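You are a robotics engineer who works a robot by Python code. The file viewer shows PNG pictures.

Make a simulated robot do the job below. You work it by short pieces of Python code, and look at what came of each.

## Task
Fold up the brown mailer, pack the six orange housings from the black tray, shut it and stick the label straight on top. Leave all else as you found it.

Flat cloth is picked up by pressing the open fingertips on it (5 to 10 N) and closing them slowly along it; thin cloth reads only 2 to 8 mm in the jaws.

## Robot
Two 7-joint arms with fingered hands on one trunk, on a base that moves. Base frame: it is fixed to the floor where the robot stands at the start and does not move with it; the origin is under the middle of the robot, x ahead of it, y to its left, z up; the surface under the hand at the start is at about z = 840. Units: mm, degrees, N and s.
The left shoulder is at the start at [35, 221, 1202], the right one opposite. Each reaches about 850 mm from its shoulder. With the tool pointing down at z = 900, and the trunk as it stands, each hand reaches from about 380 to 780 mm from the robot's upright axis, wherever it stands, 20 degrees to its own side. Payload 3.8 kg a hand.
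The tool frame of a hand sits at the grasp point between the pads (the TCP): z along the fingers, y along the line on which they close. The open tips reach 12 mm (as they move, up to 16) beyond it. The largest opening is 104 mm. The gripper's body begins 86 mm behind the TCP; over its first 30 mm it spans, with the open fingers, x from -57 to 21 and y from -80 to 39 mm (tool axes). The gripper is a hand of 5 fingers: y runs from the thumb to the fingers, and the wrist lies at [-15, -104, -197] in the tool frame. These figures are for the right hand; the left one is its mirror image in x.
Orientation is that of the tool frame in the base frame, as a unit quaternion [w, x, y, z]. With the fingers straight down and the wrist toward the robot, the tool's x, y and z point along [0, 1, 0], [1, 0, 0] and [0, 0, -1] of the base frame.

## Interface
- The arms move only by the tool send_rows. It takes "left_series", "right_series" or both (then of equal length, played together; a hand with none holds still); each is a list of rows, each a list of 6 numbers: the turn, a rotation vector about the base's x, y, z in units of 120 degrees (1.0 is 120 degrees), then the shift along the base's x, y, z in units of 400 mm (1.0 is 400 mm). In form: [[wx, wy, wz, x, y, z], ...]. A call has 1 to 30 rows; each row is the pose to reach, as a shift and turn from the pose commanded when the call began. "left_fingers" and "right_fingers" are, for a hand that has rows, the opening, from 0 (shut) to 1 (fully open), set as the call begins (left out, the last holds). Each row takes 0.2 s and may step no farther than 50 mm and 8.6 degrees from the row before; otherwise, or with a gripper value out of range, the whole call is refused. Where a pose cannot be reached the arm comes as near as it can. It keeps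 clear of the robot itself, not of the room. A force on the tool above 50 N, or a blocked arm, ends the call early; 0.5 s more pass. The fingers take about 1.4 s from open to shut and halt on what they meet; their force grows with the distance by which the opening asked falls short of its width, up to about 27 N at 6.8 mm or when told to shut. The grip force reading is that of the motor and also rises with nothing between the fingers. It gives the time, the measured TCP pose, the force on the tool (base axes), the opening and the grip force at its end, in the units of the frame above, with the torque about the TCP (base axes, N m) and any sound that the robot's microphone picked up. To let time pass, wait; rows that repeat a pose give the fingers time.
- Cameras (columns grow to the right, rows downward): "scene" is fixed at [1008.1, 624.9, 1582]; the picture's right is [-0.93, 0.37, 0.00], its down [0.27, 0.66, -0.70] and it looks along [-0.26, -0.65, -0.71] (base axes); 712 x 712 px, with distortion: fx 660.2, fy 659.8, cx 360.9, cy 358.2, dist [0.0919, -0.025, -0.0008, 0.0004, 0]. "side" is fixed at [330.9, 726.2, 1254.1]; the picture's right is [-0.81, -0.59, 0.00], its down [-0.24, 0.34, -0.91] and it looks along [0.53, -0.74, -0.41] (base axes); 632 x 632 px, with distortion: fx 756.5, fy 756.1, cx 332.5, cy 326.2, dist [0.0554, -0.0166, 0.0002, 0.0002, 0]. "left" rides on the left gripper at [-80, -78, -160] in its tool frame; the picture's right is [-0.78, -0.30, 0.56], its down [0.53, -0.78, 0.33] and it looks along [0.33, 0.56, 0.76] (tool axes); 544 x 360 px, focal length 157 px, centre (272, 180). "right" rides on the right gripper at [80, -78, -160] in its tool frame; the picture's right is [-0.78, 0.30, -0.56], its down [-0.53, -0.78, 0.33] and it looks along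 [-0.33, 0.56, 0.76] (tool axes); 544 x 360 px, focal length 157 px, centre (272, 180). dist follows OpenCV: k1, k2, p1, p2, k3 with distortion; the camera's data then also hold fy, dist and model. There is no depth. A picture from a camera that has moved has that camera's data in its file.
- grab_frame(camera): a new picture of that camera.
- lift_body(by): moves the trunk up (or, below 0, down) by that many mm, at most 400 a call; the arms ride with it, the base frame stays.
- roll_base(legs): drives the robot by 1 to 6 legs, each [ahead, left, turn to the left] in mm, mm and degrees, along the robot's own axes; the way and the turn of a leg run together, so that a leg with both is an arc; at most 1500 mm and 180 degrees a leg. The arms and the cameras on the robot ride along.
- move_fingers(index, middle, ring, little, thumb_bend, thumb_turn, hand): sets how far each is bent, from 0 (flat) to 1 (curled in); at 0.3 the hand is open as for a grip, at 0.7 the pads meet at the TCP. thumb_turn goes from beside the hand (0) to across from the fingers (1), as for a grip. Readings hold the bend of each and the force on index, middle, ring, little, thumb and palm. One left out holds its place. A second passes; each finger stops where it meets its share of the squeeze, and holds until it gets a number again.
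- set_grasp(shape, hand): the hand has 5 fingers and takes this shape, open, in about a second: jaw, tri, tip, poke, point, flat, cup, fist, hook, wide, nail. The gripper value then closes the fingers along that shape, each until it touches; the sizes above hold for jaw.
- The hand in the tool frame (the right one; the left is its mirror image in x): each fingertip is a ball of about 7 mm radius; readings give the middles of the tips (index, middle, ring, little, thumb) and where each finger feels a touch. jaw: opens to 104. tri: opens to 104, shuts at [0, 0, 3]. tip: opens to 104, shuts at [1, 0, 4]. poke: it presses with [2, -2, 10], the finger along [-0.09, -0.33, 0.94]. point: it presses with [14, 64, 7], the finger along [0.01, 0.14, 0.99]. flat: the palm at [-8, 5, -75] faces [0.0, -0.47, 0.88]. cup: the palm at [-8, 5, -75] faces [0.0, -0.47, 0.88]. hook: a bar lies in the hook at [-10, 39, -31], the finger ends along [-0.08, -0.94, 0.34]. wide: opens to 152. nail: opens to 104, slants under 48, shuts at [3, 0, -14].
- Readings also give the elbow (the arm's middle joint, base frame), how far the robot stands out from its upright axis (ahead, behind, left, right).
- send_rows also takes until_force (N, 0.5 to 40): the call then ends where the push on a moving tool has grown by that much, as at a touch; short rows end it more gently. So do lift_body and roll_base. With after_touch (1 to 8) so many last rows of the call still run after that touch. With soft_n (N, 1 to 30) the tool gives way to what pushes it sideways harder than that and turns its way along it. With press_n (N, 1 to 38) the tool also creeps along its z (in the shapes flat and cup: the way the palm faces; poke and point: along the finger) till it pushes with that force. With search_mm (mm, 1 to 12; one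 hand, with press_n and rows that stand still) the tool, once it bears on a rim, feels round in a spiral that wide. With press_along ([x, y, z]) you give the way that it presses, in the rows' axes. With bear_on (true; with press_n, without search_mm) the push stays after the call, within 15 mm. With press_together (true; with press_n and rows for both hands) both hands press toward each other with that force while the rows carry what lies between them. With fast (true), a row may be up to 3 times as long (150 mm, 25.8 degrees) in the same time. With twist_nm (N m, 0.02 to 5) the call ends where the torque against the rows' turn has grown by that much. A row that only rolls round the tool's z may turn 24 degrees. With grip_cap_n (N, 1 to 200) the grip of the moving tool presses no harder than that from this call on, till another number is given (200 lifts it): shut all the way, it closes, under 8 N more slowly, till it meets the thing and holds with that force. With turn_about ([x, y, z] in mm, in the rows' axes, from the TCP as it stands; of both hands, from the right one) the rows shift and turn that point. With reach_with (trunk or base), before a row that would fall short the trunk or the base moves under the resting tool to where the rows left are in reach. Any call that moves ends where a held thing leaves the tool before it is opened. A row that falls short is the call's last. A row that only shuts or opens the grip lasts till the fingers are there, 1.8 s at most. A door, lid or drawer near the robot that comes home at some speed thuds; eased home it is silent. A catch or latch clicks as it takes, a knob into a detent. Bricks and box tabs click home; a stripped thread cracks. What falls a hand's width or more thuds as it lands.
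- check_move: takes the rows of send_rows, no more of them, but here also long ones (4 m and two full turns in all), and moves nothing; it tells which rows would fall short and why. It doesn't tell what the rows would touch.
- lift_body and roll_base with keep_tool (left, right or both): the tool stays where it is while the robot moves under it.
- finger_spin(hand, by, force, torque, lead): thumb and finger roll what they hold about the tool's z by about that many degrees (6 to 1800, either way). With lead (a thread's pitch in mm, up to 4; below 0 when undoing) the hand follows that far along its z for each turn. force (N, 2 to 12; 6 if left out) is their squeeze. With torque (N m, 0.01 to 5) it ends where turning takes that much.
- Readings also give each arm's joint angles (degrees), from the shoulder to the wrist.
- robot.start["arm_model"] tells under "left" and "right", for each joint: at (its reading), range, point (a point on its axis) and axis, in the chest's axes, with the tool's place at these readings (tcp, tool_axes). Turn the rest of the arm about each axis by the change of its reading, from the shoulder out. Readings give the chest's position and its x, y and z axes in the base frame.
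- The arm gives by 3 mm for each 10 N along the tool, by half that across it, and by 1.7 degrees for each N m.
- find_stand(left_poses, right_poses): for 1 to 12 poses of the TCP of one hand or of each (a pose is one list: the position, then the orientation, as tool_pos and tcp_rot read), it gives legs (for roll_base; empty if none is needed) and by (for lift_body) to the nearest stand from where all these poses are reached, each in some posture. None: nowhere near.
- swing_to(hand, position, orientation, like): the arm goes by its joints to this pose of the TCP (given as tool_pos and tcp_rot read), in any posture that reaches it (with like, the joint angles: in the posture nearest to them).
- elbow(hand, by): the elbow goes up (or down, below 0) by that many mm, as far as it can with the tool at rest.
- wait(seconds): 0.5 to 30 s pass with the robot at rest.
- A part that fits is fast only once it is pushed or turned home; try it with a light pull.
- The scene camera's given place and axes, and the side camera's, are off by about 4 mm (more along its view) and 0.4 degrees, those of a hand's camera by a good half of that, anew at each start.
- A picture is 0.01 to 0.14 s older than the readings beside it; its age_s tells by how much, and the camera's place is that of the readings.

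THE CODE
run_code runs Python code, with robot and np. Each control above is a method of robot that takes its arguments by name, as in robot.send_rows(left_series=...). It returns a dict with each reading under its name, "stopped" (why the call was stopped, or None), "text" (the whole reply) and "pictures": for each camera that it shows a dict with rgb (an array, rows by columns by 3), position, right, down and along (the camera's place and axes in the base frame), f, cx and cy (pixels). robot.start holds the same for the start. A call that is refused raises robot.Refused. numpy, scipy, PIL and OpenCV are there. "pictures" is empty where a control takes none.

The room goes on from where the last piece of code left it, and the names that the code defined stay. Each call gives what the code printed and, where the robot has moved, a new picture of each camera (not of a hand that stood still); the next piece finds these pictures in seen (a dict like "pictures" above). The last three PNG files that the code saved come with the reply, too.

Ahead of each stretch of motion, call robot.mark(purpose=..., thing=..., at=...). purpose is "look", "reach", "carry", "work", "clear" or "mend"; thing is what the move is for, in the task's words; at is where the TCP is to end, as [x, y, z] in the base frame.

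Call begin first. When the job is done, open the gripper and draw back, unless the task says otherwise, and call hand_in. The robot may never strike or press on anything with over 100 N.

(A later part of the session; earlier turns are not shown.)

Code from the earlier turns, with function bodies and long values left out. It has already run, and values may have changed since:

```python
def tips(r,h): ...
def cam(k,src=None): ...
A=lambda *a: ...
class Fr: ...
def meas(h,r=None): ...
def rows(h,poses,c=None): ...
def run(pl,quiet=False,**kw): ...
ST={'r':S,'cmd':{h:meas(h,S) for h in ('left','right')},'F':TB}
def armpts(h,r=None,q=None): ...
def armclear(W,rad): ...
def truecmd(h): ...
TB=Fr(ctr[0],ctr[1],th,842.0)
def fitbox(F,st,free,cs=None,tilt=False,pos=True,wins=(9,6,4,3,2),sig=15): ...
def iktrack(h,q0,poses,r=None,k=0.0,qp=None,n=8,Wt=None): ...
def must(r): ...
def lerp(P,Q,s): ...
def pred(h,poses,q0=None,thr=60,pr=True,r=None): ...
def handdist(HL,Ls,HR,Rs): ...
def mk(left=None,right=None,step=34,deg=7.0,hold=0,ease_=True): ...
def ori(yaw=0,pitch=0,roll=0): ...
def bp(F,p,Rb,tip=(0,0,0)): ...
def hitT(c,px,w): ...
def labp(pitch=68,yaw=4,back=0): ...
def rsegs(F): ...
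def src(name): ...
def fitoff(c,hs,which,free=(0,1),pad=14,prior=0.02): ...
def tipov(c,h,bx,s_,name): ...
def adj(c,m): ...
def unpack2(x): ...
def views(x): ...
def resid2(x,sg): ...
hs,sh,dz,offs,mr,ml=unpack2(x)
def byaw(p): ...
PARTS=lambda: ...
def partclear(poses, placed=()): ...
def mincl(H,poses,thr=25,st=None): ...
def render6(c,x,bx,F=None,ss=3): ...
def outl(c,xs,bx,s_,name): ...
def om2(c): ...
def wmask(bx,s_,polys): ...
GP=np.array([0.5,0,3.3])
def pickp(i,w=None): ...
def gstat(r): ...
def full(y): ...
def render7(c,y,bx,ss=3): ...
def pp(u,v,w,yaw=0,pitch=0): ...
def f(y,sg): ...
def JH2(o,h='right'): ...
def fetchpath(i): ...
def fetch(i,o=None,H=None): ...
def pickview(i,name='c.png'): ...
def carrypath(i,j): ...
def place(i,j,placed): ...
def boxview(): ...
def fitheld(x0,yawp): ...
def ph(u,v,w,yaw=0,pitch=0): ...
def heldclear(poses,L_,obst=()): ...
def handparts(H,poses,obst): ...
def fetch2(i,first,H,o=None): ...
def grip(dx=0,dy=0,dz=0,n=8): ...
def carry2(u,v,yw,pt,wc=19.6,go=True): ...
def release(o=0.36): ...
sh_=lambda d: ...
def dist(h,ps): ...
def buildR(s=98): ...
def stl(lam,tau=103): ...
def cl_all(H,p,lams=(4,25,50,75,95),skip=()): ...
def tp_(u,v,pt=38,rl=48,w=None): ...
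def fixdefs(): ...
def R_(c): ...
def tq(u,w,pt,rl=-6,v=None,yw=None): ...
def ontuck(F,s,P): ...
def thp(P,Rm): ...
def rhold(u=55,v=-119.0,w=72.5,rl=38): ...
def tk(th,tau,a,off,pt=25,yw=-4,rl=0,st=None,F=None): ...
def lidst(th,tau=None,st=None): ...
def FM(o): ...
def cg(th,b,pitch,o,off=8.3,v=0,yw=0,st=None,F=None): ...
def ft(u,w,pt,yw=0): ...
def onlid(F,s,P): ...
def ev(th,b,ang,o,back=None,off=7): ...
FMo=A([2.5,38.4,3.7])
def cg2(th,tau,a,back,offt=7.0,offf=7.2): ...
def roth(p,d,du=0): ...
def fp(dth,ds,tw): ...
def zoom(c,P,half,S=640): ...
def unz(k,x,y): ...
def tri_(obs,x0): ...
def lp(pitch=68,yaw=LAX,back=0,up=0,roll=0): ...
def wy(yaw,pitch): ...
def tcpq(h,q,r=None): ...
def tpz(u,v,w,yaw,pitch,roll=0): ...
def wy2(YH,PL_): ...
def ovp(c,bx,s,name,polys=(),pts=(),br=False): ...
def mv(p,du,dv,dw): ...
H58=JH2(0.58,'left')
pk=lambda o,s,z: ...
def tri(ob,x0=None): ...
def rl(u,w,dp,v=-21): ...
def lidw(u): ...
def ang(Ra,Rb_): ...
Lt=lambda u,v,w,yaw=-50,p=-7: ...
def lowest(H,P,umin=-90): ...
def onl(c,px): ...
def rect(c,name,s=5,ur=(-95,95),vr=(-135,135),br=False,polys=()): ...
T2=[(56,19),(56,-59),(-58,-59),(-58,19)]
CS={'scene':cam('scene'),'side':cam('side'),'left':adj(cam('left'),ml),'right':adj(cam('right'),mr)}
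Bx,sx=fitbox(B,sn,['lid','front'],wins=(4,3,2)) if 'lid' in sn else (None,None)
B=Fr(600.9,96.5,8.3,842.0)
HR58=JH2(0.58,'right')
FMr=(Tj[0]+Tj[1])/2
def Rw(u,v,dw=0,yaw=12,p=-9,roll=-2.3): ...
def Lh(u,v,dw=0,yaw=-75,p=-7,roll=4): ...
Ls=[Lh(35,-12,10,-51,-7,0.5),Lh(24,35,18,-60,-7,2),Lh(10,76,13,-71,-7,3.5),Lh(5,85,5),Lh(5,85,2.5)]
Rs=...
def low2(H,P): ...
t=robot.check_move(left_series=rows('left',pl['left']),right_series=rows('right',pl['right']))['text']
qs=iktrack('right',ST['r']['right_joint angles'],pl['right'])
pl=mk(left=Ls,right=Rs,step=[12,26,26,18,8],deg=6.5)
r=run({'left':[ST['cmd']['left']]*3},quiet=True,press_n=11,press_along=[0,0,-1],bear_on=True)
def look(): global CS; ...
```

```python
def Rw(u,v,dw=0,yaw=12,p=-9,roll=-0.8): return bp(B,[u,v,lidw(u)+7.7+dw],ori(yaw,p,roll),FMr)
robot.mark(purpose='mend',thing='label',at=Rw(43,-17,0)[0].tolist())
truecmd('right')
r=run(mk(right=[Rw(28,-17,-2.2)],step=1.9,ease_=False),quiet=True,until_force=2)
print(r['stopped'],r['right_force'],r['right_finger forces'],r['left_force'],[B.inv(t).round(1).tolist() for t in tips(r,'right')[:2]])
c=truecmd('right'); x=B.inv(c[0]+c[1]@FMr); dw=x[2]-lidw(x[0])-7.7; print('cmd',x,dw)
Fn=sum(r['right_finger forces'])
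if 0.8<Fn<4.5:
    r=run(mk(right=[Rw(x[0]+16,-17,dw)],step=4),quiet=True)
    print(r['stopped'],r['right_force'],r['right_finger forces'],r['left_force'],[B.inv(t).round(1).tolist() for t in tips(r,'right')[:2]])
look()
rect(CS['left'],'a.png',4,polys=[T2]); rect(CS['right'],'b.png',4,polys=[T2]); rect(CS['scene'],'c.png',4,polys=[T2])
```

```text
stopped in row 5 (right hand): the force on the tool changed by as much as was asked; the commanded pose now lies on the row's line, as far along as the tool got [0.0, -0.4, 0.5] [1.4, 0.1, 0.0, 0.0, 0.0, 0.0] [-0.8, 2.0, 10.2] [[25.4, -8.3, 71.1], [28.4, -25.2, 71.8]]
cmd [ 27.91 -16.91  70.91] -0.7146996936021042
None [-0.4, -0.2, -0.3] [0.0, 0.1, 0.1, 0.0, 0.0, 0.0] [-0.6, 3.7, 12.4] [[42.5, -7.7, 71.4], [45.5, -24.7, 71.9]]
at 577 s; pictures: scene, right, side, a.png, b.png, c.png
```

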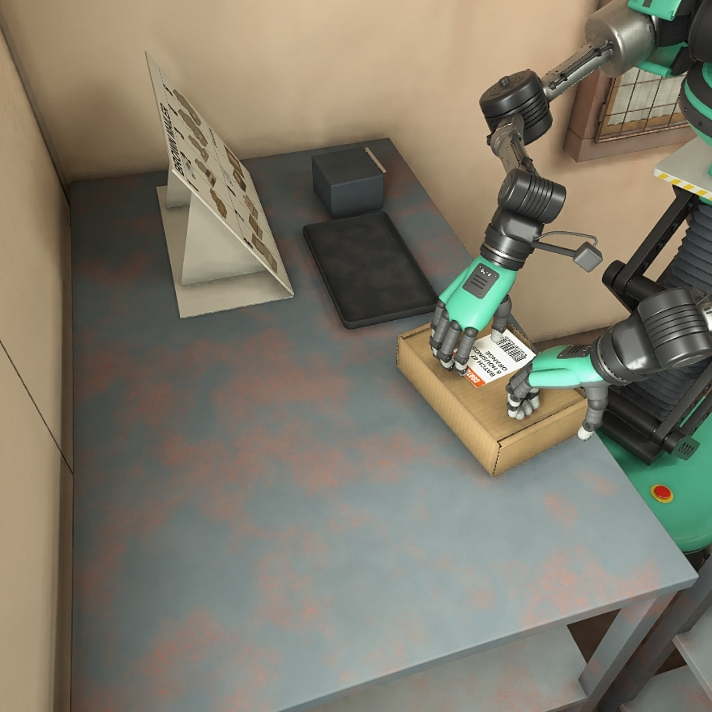

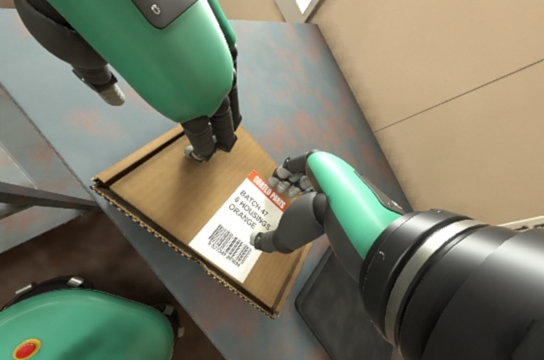

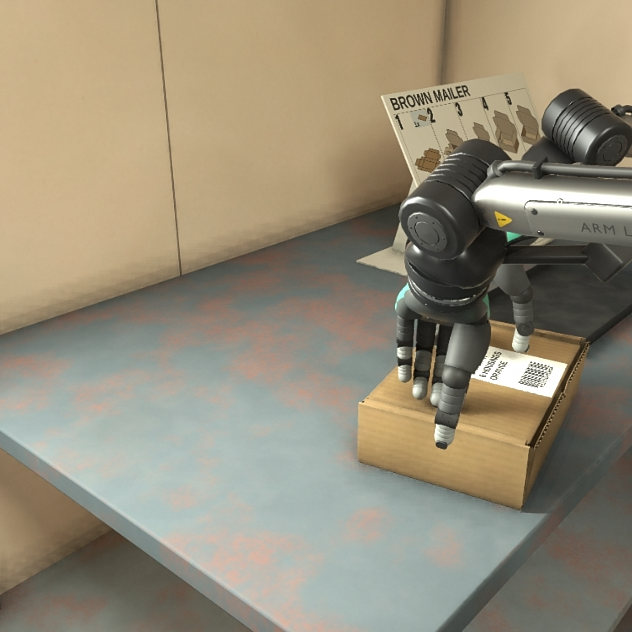

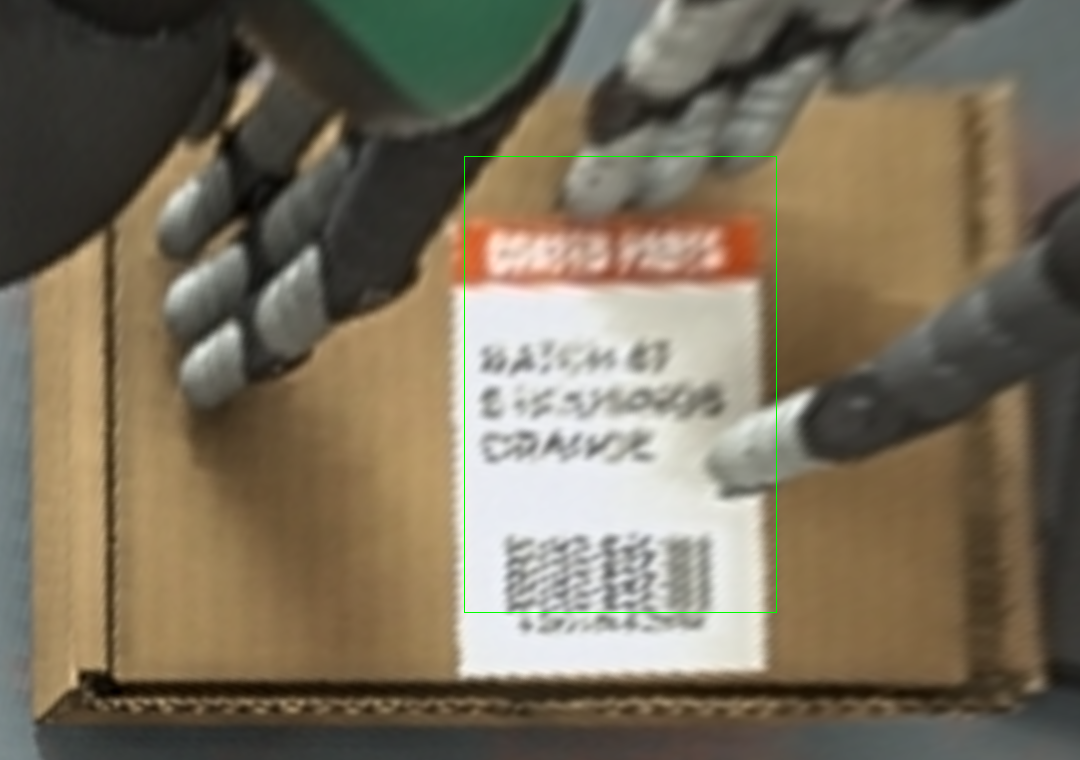

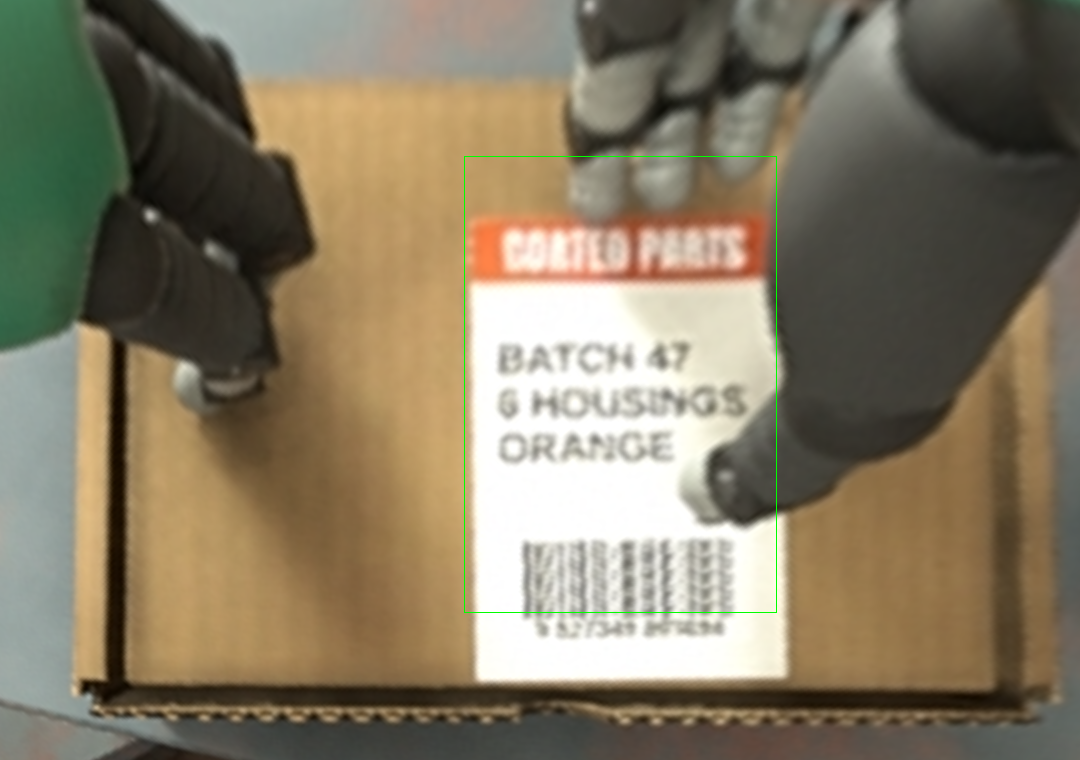

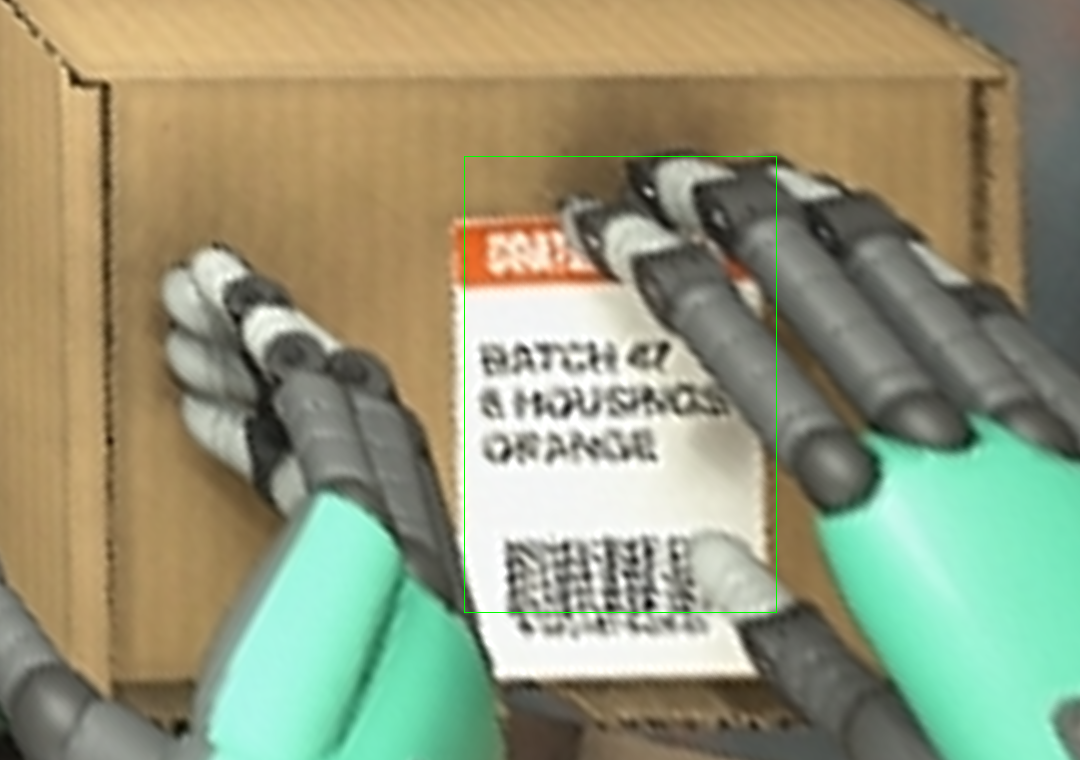

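```python
def Rw(u,v,dw=0,yaw=12,p=-9,roll=0.6): return bp(B,[u,v,lidw(u)+7.7+dw],ori(yaw,p,roll),FMr)
robot.mark(purpose='mend',thing='label',at=Rw(37,-17,0)[0].tolist())
r=must(run(mk(right=[Rw(38,-17,4),Rw(25,-17,4),Rw(21,-17,0)],step=9),quiet=True))
p0=ST['cmd']['right']
r=run({'right':[p0]*3+[Rw(21+d,-17,0) for d in (2,6,10,14,16)]},quiet=True,press_n=4,press_along=[0,0,-1])
print(r['stopped'],r['clock'],A(r['right_force'])@B.R,r['right_finger forces'],r['left_force'],[B.inv(t).round(1).tolist() for t in tips(r,'right')[:3]])
look()
rect(CS['left'],'a.png',4,polys=[T2]); rect(CS['right'],'b.png',4,polys=[T2]); rect(CS['scene'],'c.png',4,polys=[T2])
```

```text
None 580.5 [-1.6  -0.58  4.8 ] [3.4, 1.4, 0.1, 0.1, 0.0, 0.0] [1.5, 3.9, 8.7] [[33.9, -7.1, 68.8], [37.2, -24.0, 69.8], [41.8, -39.7, 73.7]]
at 581 s; pictures: scene, right, side, a.png, b.png, c.png
```

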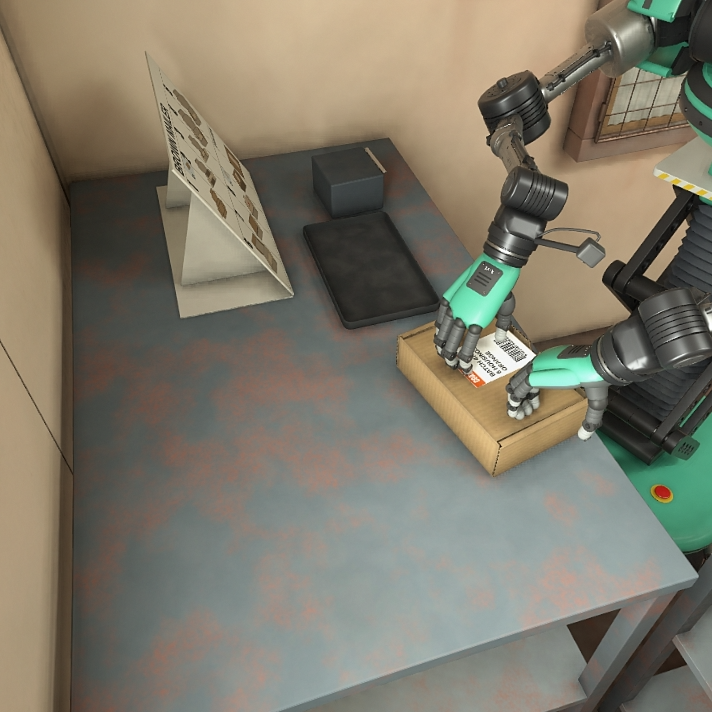

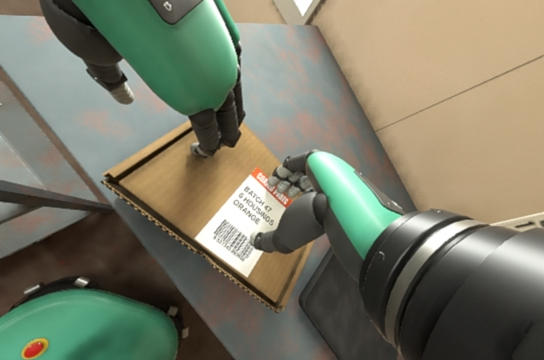

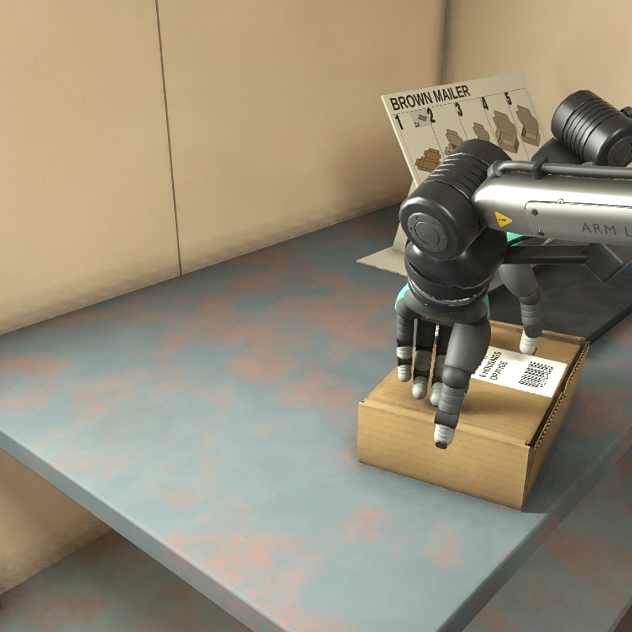

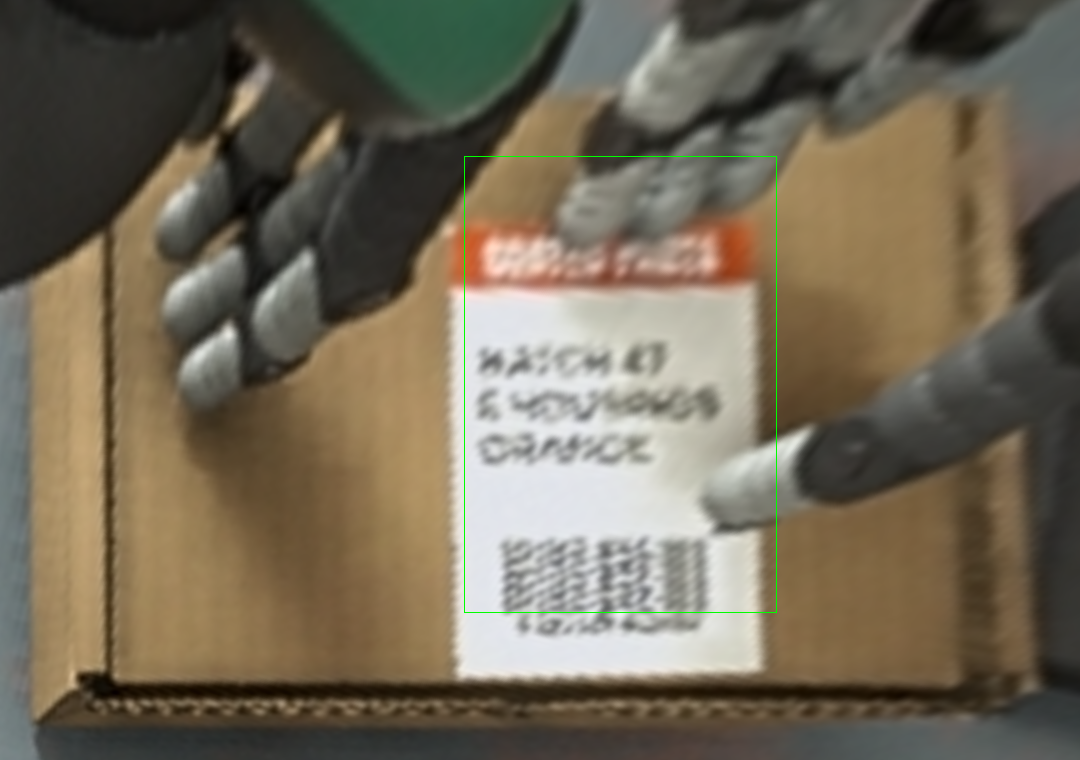

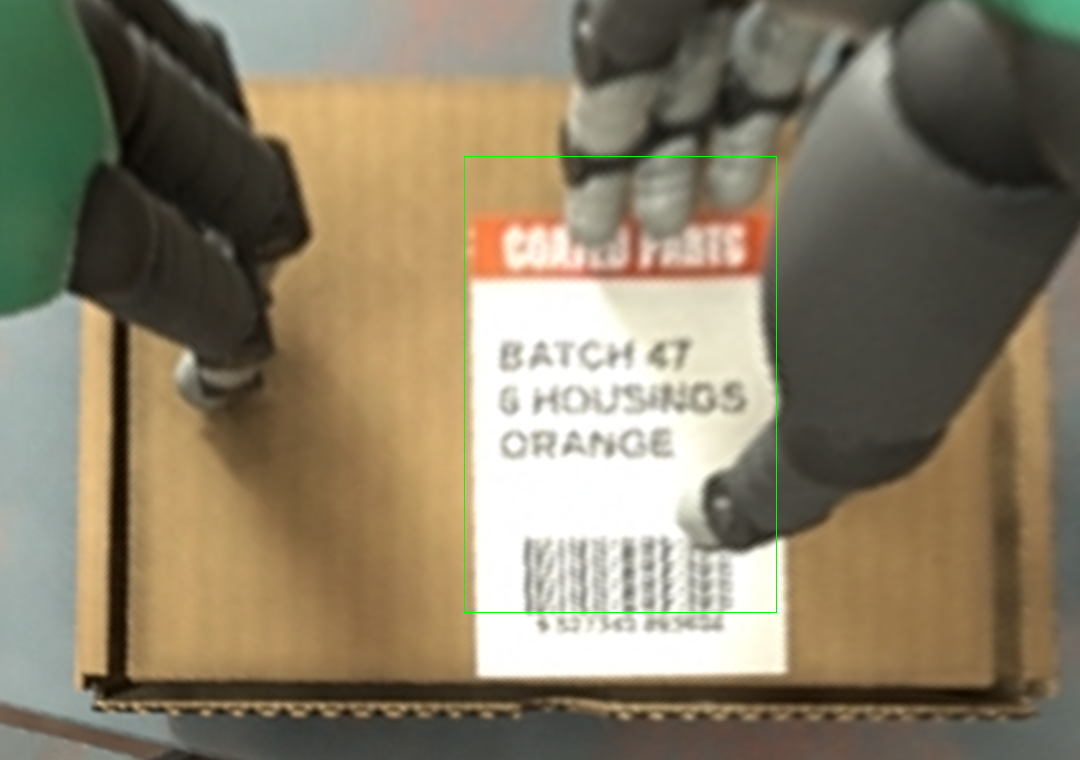

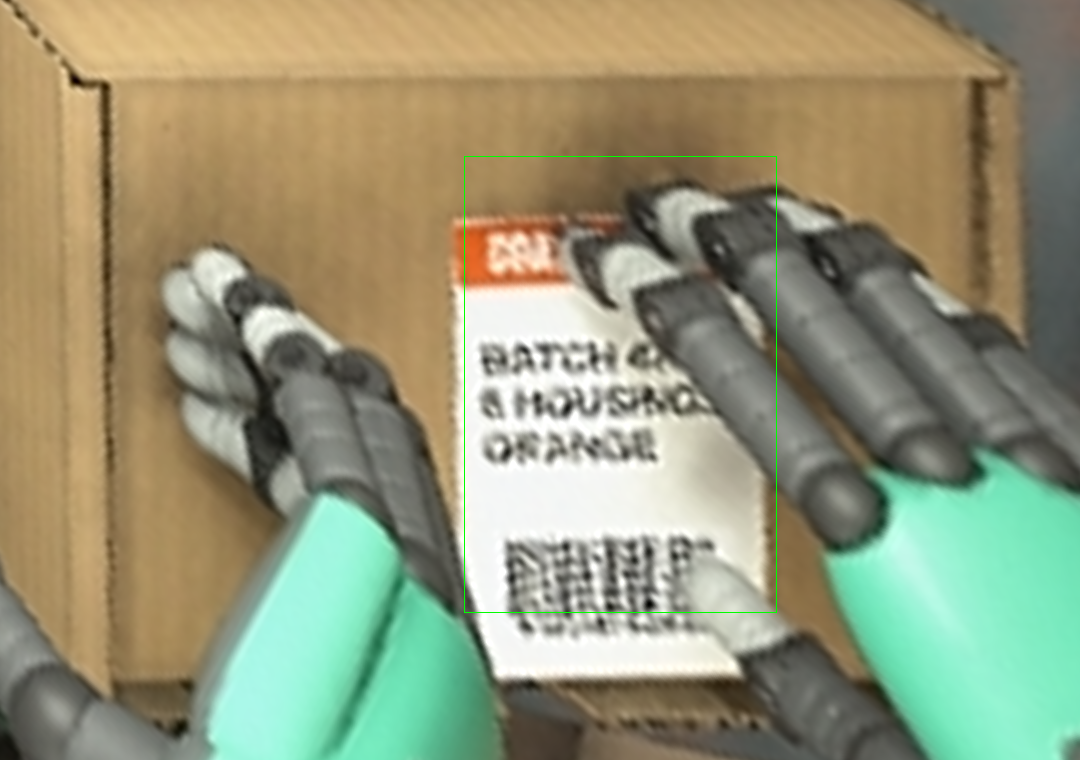

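```python
def Rw(u,v,dw=0,yaw=10,p=-9,roll=2.5): return bp(B,[u,v,lidw(u)+7.7+dw],ori(yaw,p,roll),FMr)
path=[(36,-13),(-60,-12),(-66,-19),(-66,-39),(-60,-45.5),(31,-45.5),(37,-39),(38,4),(31,11),(-60,11),(-66,4),(-66,-10)]
Rs=[Rw(u,v) for u,v in path+[(0,11),(15,11),(-25,11)]]
print(handdist(H58,[meas('left')]*len(Rs),HR58,Rs)); pred('right',Rs[:12])
def polyrows(P,step=7.5):
    P=A(P,float) if False else np.array(P,float); L=np.r_[0,np.cumsum(np.linalg.norm(np.diff(P,axis=0),axis=1))]; n=int(np.ceil(L[-1]/step)); s=np.linspace(0,L[-1],n+1)[1:]
    return np.c_[np.interp(s,L,P[:,0]),np.interp(s,L,P[:,1])]
def wipe(P,F=8,step=7.5,**o):
    c=truecmd('right'); x=B.inv(c[0]+c[1]@FMr); dw=x[2]-lidw(x[0])-7.7
    Q=polyrows([x[:2]]+list(P),step); n=len(Q); assert n<=30,n
    ps=[]
    for i,(u,v) in enumerate(Q):
        T=Rw(u,v,dw,**o); k=min(1,(i+1)/2); R=lerp(c,T,k)[1]; ps.append((T[0]+T[1]@FMr-R@FMr,R))
    r=run({'right':ps},quiet=True,press_n=F,press_along=[0,0,-1])
    print(n,'dw0',round(dw,1),r['stopped'],r['clock'],(A(r['right_force'])@B.R).round(1),r['right_finger forces'],'L',r['left_force'],[B.inv(t).round(1).tolist() for t in tips(r,'right')[:2]])
    return r
robot.mark(purpose='work',thing='label',at=Rw(-66,-45)[0].tolist())
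r=wipe([(30,-12),(-60,-12),(-66,-19),(-66,-39),(-62,-45.5)])
look()
rect(CS['left'],'a.png',4,polys=[T2]); rect(CS['side'],'b.png',4,polys=[T2]); rect(CS['scene'],'c.png',4,polys=[T2])
```

```text
[55, 49, 58, 76, 80, 85, 80, 40, 31, 30, 39, 50, 22, 27, 17]
  right q_end [61, 25, -62, 101, 37, -91, 62] margin [101, 37, 84, 39, 122, 24, 110] {}
19 dw0 -2.7 None 584.8 [-1.   2.7  7.7] [1.9, 5.6, 0.0, 0.0, 0.0, 0.0] L [0.0, 3.0, 11.0] [[-64.1, -35.2, 67.9], [-63.4, -52.6, 67.7]]
at 585 s; pictures: scene, right, side, a.png, b.png, c.png
```

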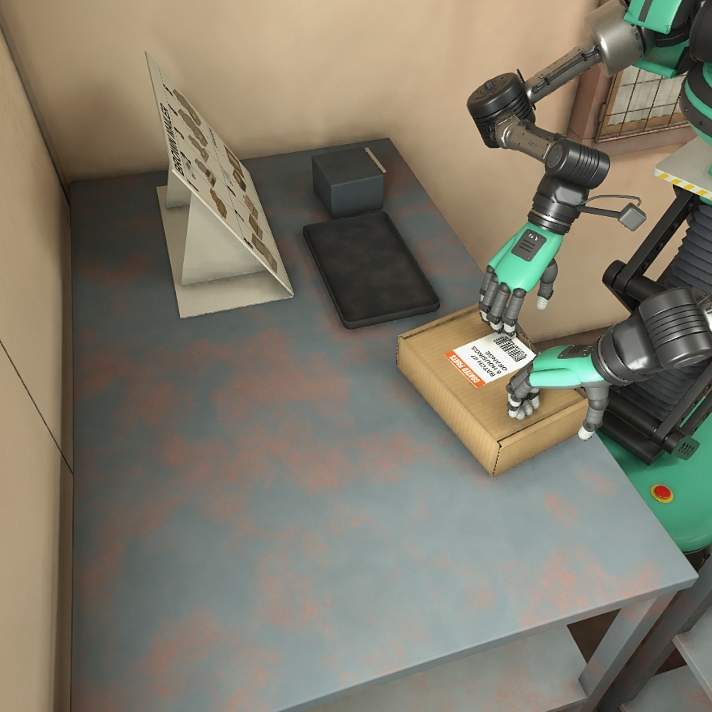

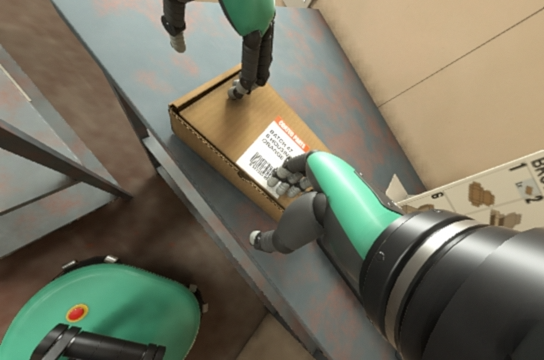

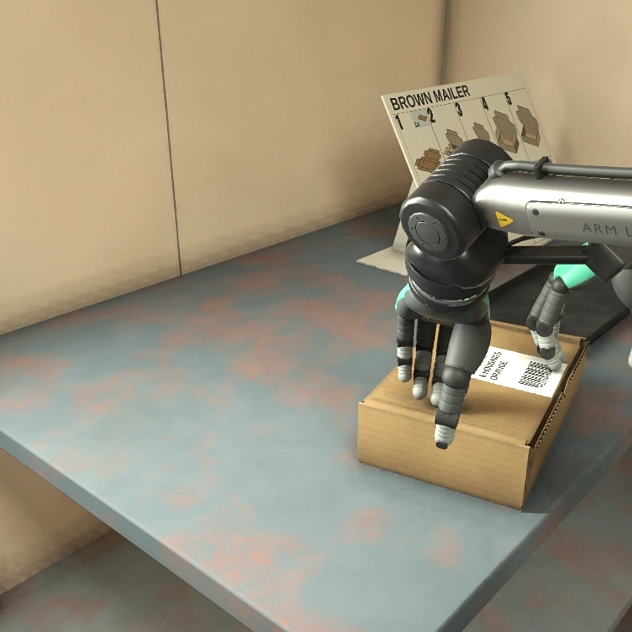

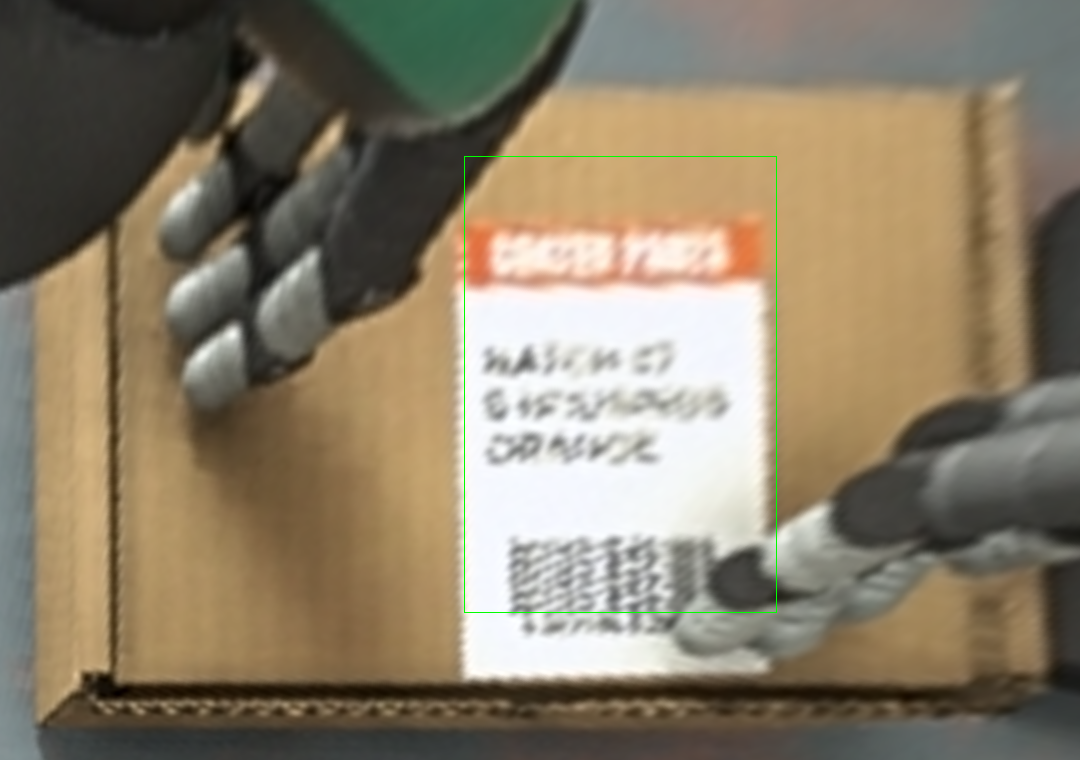

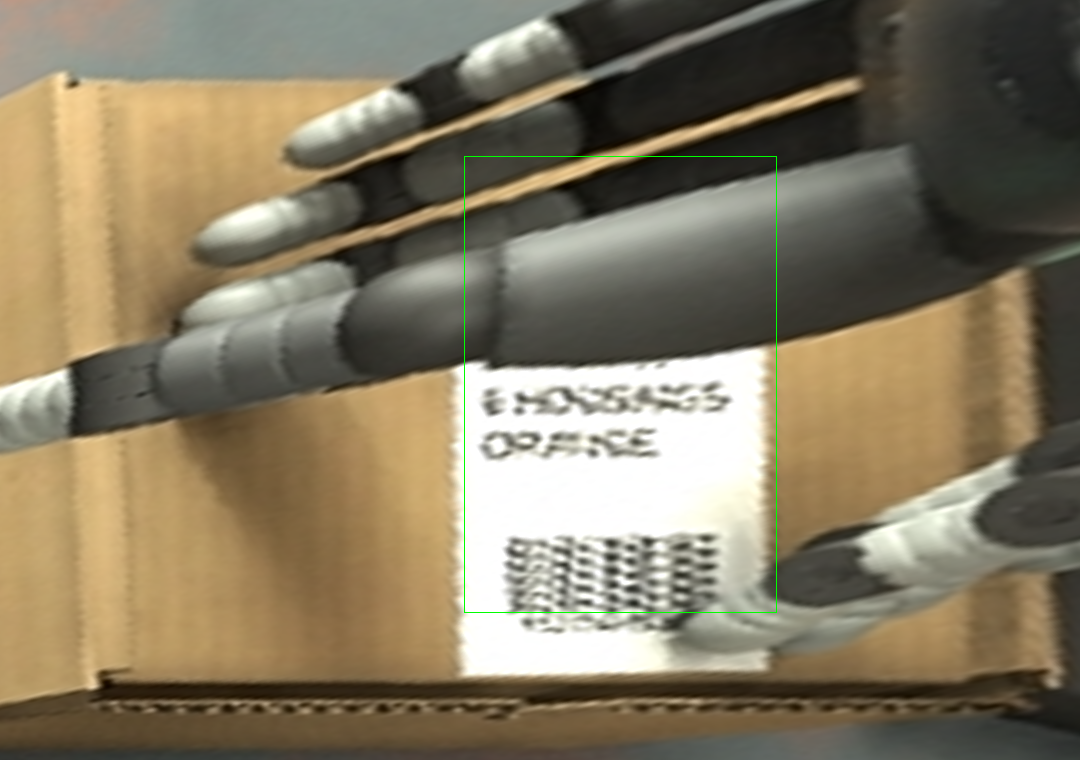

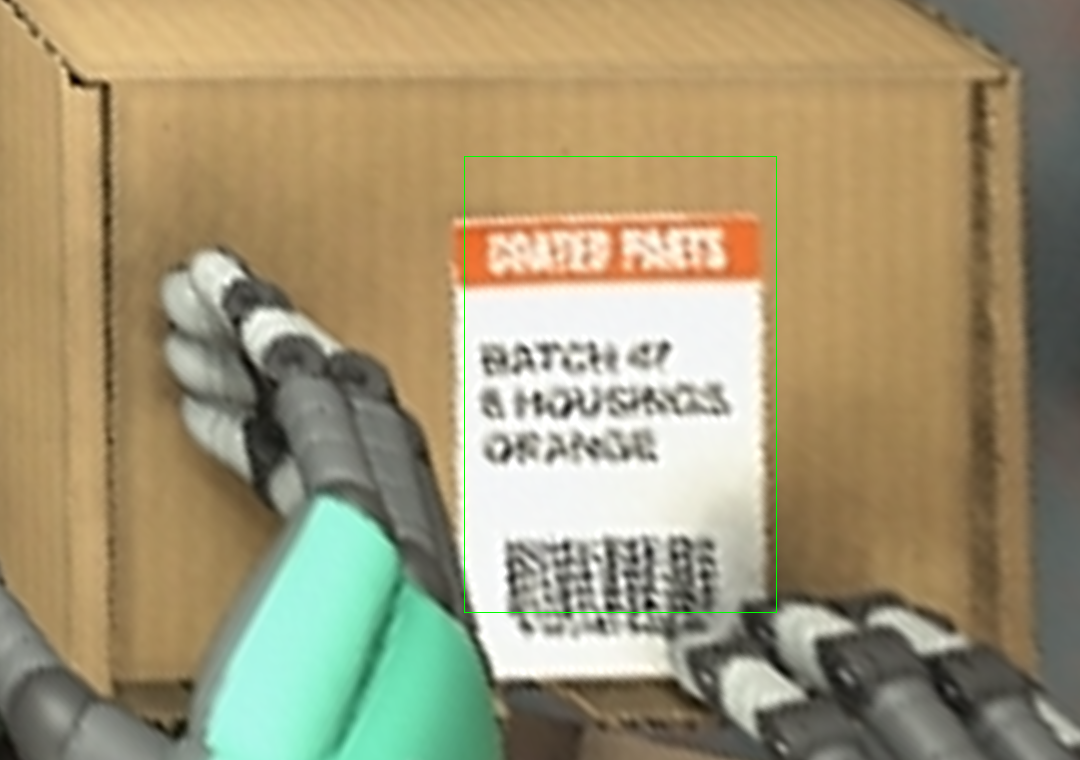

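```python
robot.mark(purpose='work',thing='label',at=Rw(-67,-8)[0].tolist())
r=must(wipe([(-68,-46),(-60,-46),(31,-45.5),(37,-44),(38,-36),(39,6),(39,11.5)],roll=1.6))
r=must(wipe([(30,11.5),(-60,11),(-67,10),(-67,0),(-67,-10)],roll=1.6))
look()
rect(CS['left'],'a.png',4,polys=[T2]); rect(CS['right'],'b.png',4,polys=[T2]); rect(CS['scene'],'c.png',4,polys=[T2])
```

```text
23 dw0 -5.6 None 589.8 [ 0.8 -3.5  7.8] [0.1, 7.7, 0.0, 0.1, 0.1, 0.1] L [0.8, 3.8, 12.0] [[39.3, 17.7, 71.6], [42.9, 1.7, 70.3]]
17 dw0 -5.0 None 593.7 [0.3 4.  8.7] [1.9, 8.1, 0.0, 0.0, 0.0, 0.1] L [-0.9, -4.1, 10.9] [[-69.2, 0.7, 71.0], [-67.2, -16.4, 69.4]]
at 594 s; pictures: scene, right, left, side, a.png, b.png, c.png
```

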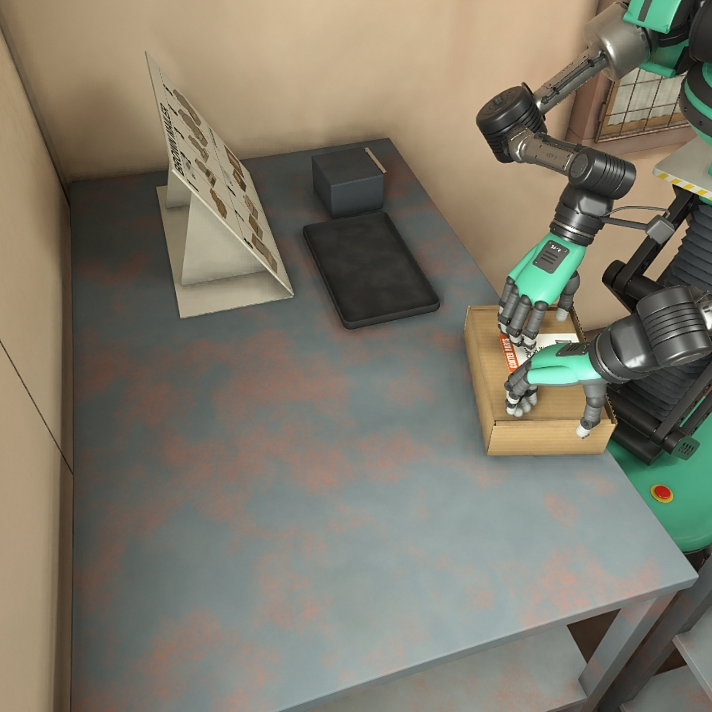

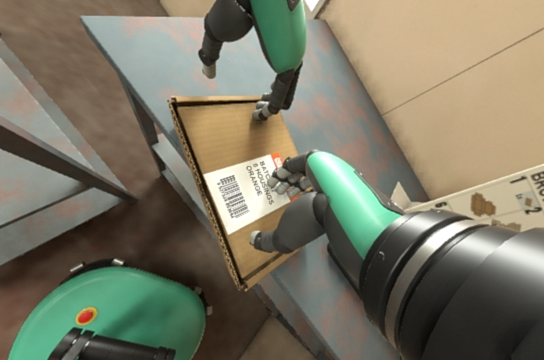

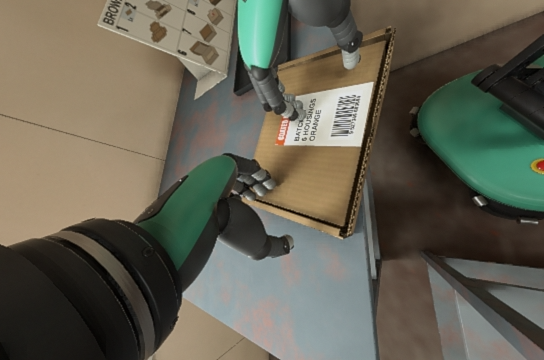

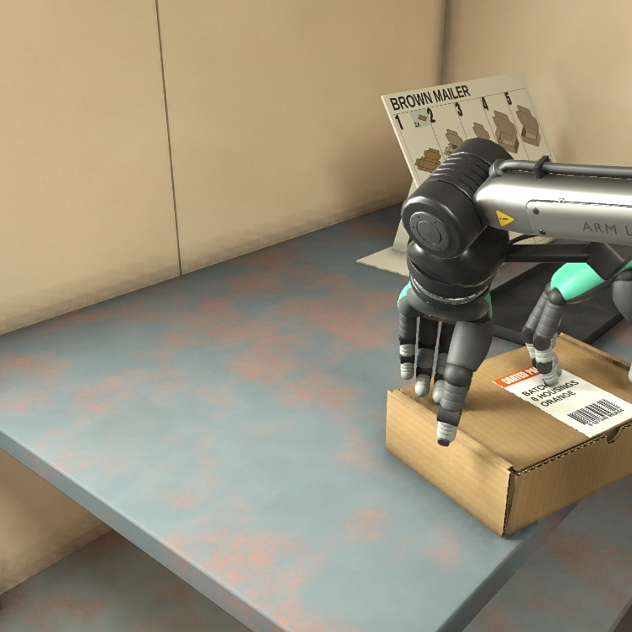

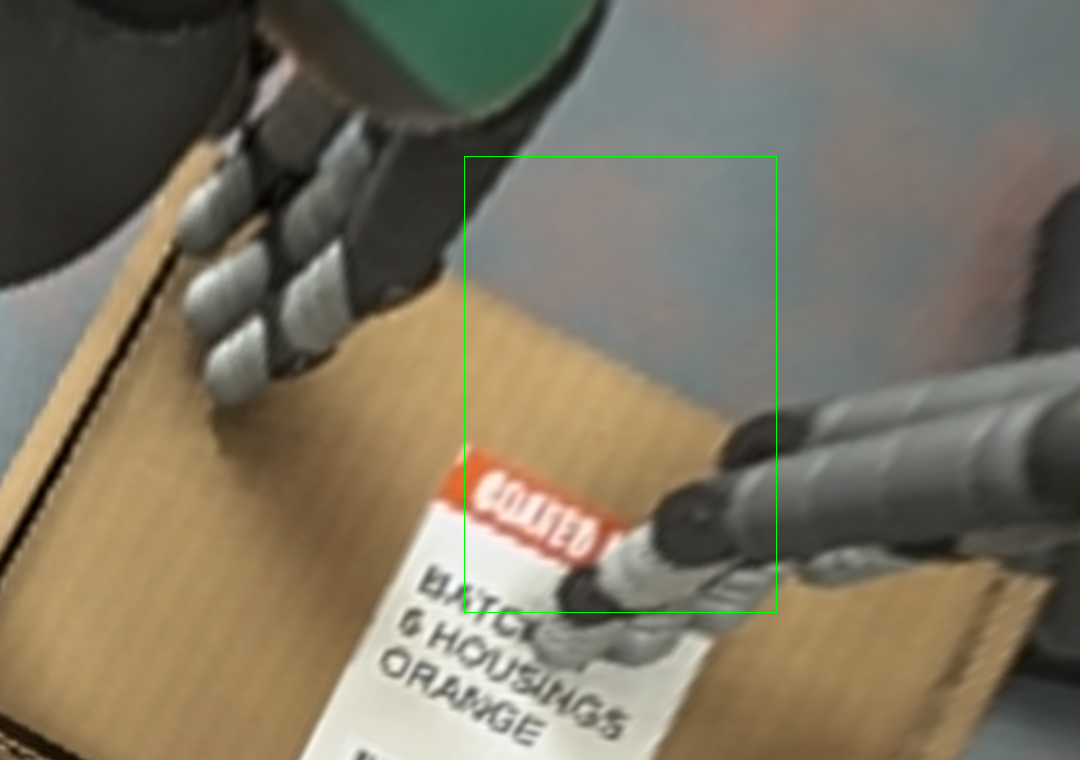

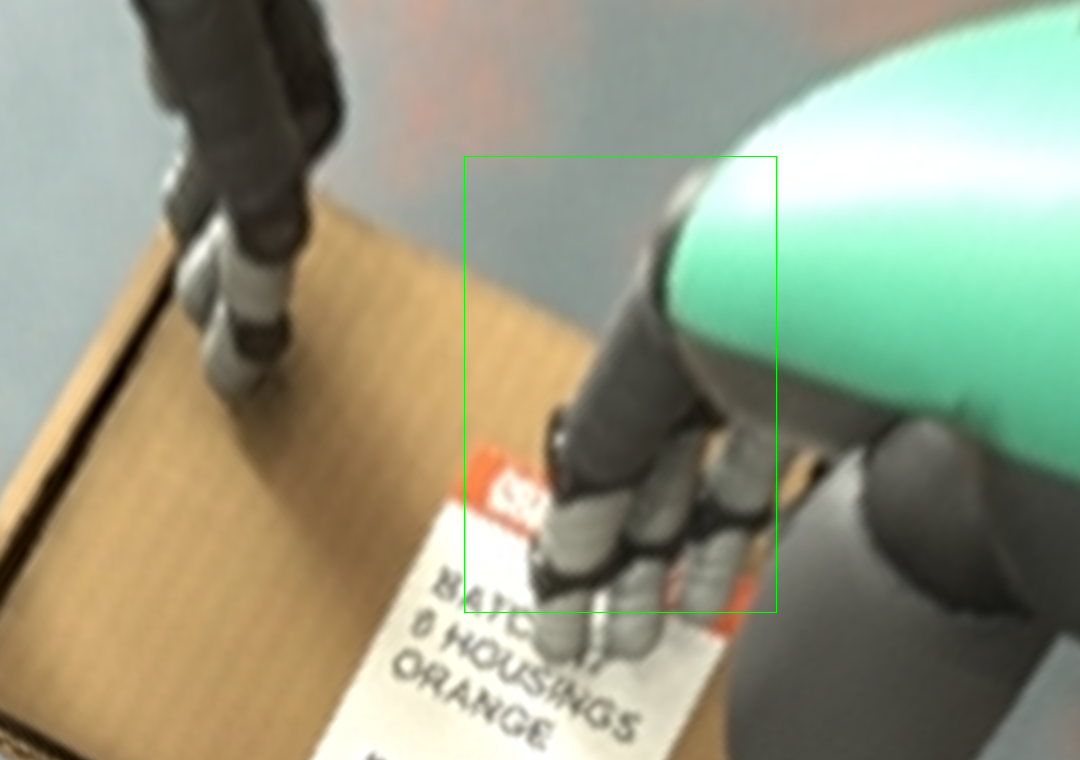

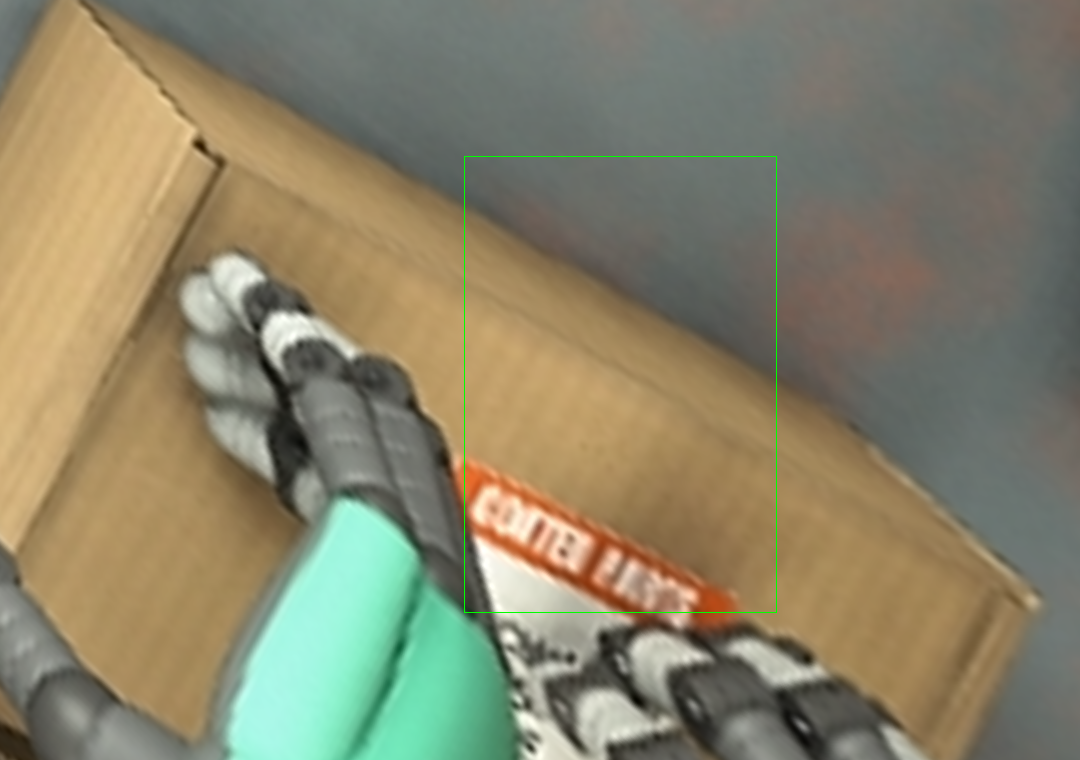

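```python
Bold=B
o=B.p([-65.6,17.8,0]); Bg=Fr(o[0],o[1],B.th-28.6,842.0)
sx['front']=88
Bx,s2=fitbox(Bg,sx,['lid','front'],wins=(7,5,3,2))
Bt,s3=fitbox(Bx,s2,['lid'],tilt=True,wins=(3,2))
B=Fr(Bx.o[0],Bx.o[1],Bx.v[3],842.0); print(B,TB.inv(B.o),B.th-TB.th)
print('corners',[TB.inv(B.p([u,v,0]))[:2].round().tolist() for u in (-80,78) for v in (118,-118)])
for h in ('left','right'): print(h,[B.inv(t).round(1).tolist() for t in tips(ST['r'],h)],ST['r'][h+'_finger forces'],ST['r'][h+'_touch'])
rect(CS['left'],'a.png',4,polys=[T2]); rect(CS['right'],'b.png',4,polys=[T2]); ovp(CS['side'],(370,280,632,560),3.6,'c.png')
print(ST['r']['text'][-600:])
```

```text
Fr6([535.8, 106.6, 842.0, -20.3, 0.0, 0.0]) {'lid': 90.5, 'front': 87.8} med 0.4 n 296
Fr6([536.0, 107.2, 842.1, -20.3, -0.1, 0.2]) {'lid': 90.6} med 0.36 n 299
Fr(535.8,106.6,-20.32,842.0) [-228.43  -72.45    0.  ] -15.489383991344098
corners [[-274.0, 63.0], [-337.0, -165.0], [-122.0, 20.0], [-185.0, -207.0]]
left [[22.8, 80.9, 71.0], [33.5, 93.2, 71.8], [45.7, 103.8, 76.0], [58.2, 112.4, 89.9], [-26.4, 139.9, 79.7]] [10.4, 0.1, 0.0, 0.1, 0.1, 0.1] [[-10.2, 41.8, 11.0], None, None, None, None]
right [[3.5, -19.5, 71.0], [13.4, -33.5, 69.4], [25.8, -44.4, 73.8], [39.1, -53.8, 83.8], [-49.4, -70.9, 82.0]] [1.9, 8.1, 0.0, 0.0, 0.0, 0.1] [[4.7, 39.8, 11.9], [-14.7, 34.3, 11.9], None, None, None]
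 36.7, 3.7], [-11.2, 35.6, 4.9], [-27.3, 37.5, -0.4], [-42.6, 40.3, -11.4], [0.1, -37.7, 3.3]]
right_touch: [[4.7, 39.8, 11.9], [-14.7, 34.3, 11.9], -, -, -]
right_joint angles: [58.3, 22.8, -59.2, 101.2, 33.7, -92.6, 59.0]
right_elbow: [370.9, -283.8, 1041.9]
right joints allow a turn about the tool's z of: [120.0, -140.0]
trunk travel left (down, up): [-273.0, 183.0]
robot x, y, heading: [20.1, -77.4, 18.2]
stands out: [677.0, 337.0, 378.0, 383.0]
chest position: [13.8, -75.3, 1201.7]
chest axes: [[0.9467, 0.3101, -0.0877], [-0.3113, 0.9503, 0.0001], [0.0833, 0.0272, 0.9961]]
stops so far: 2
at 594 s; pictures: a.png, b.png, c.png
```

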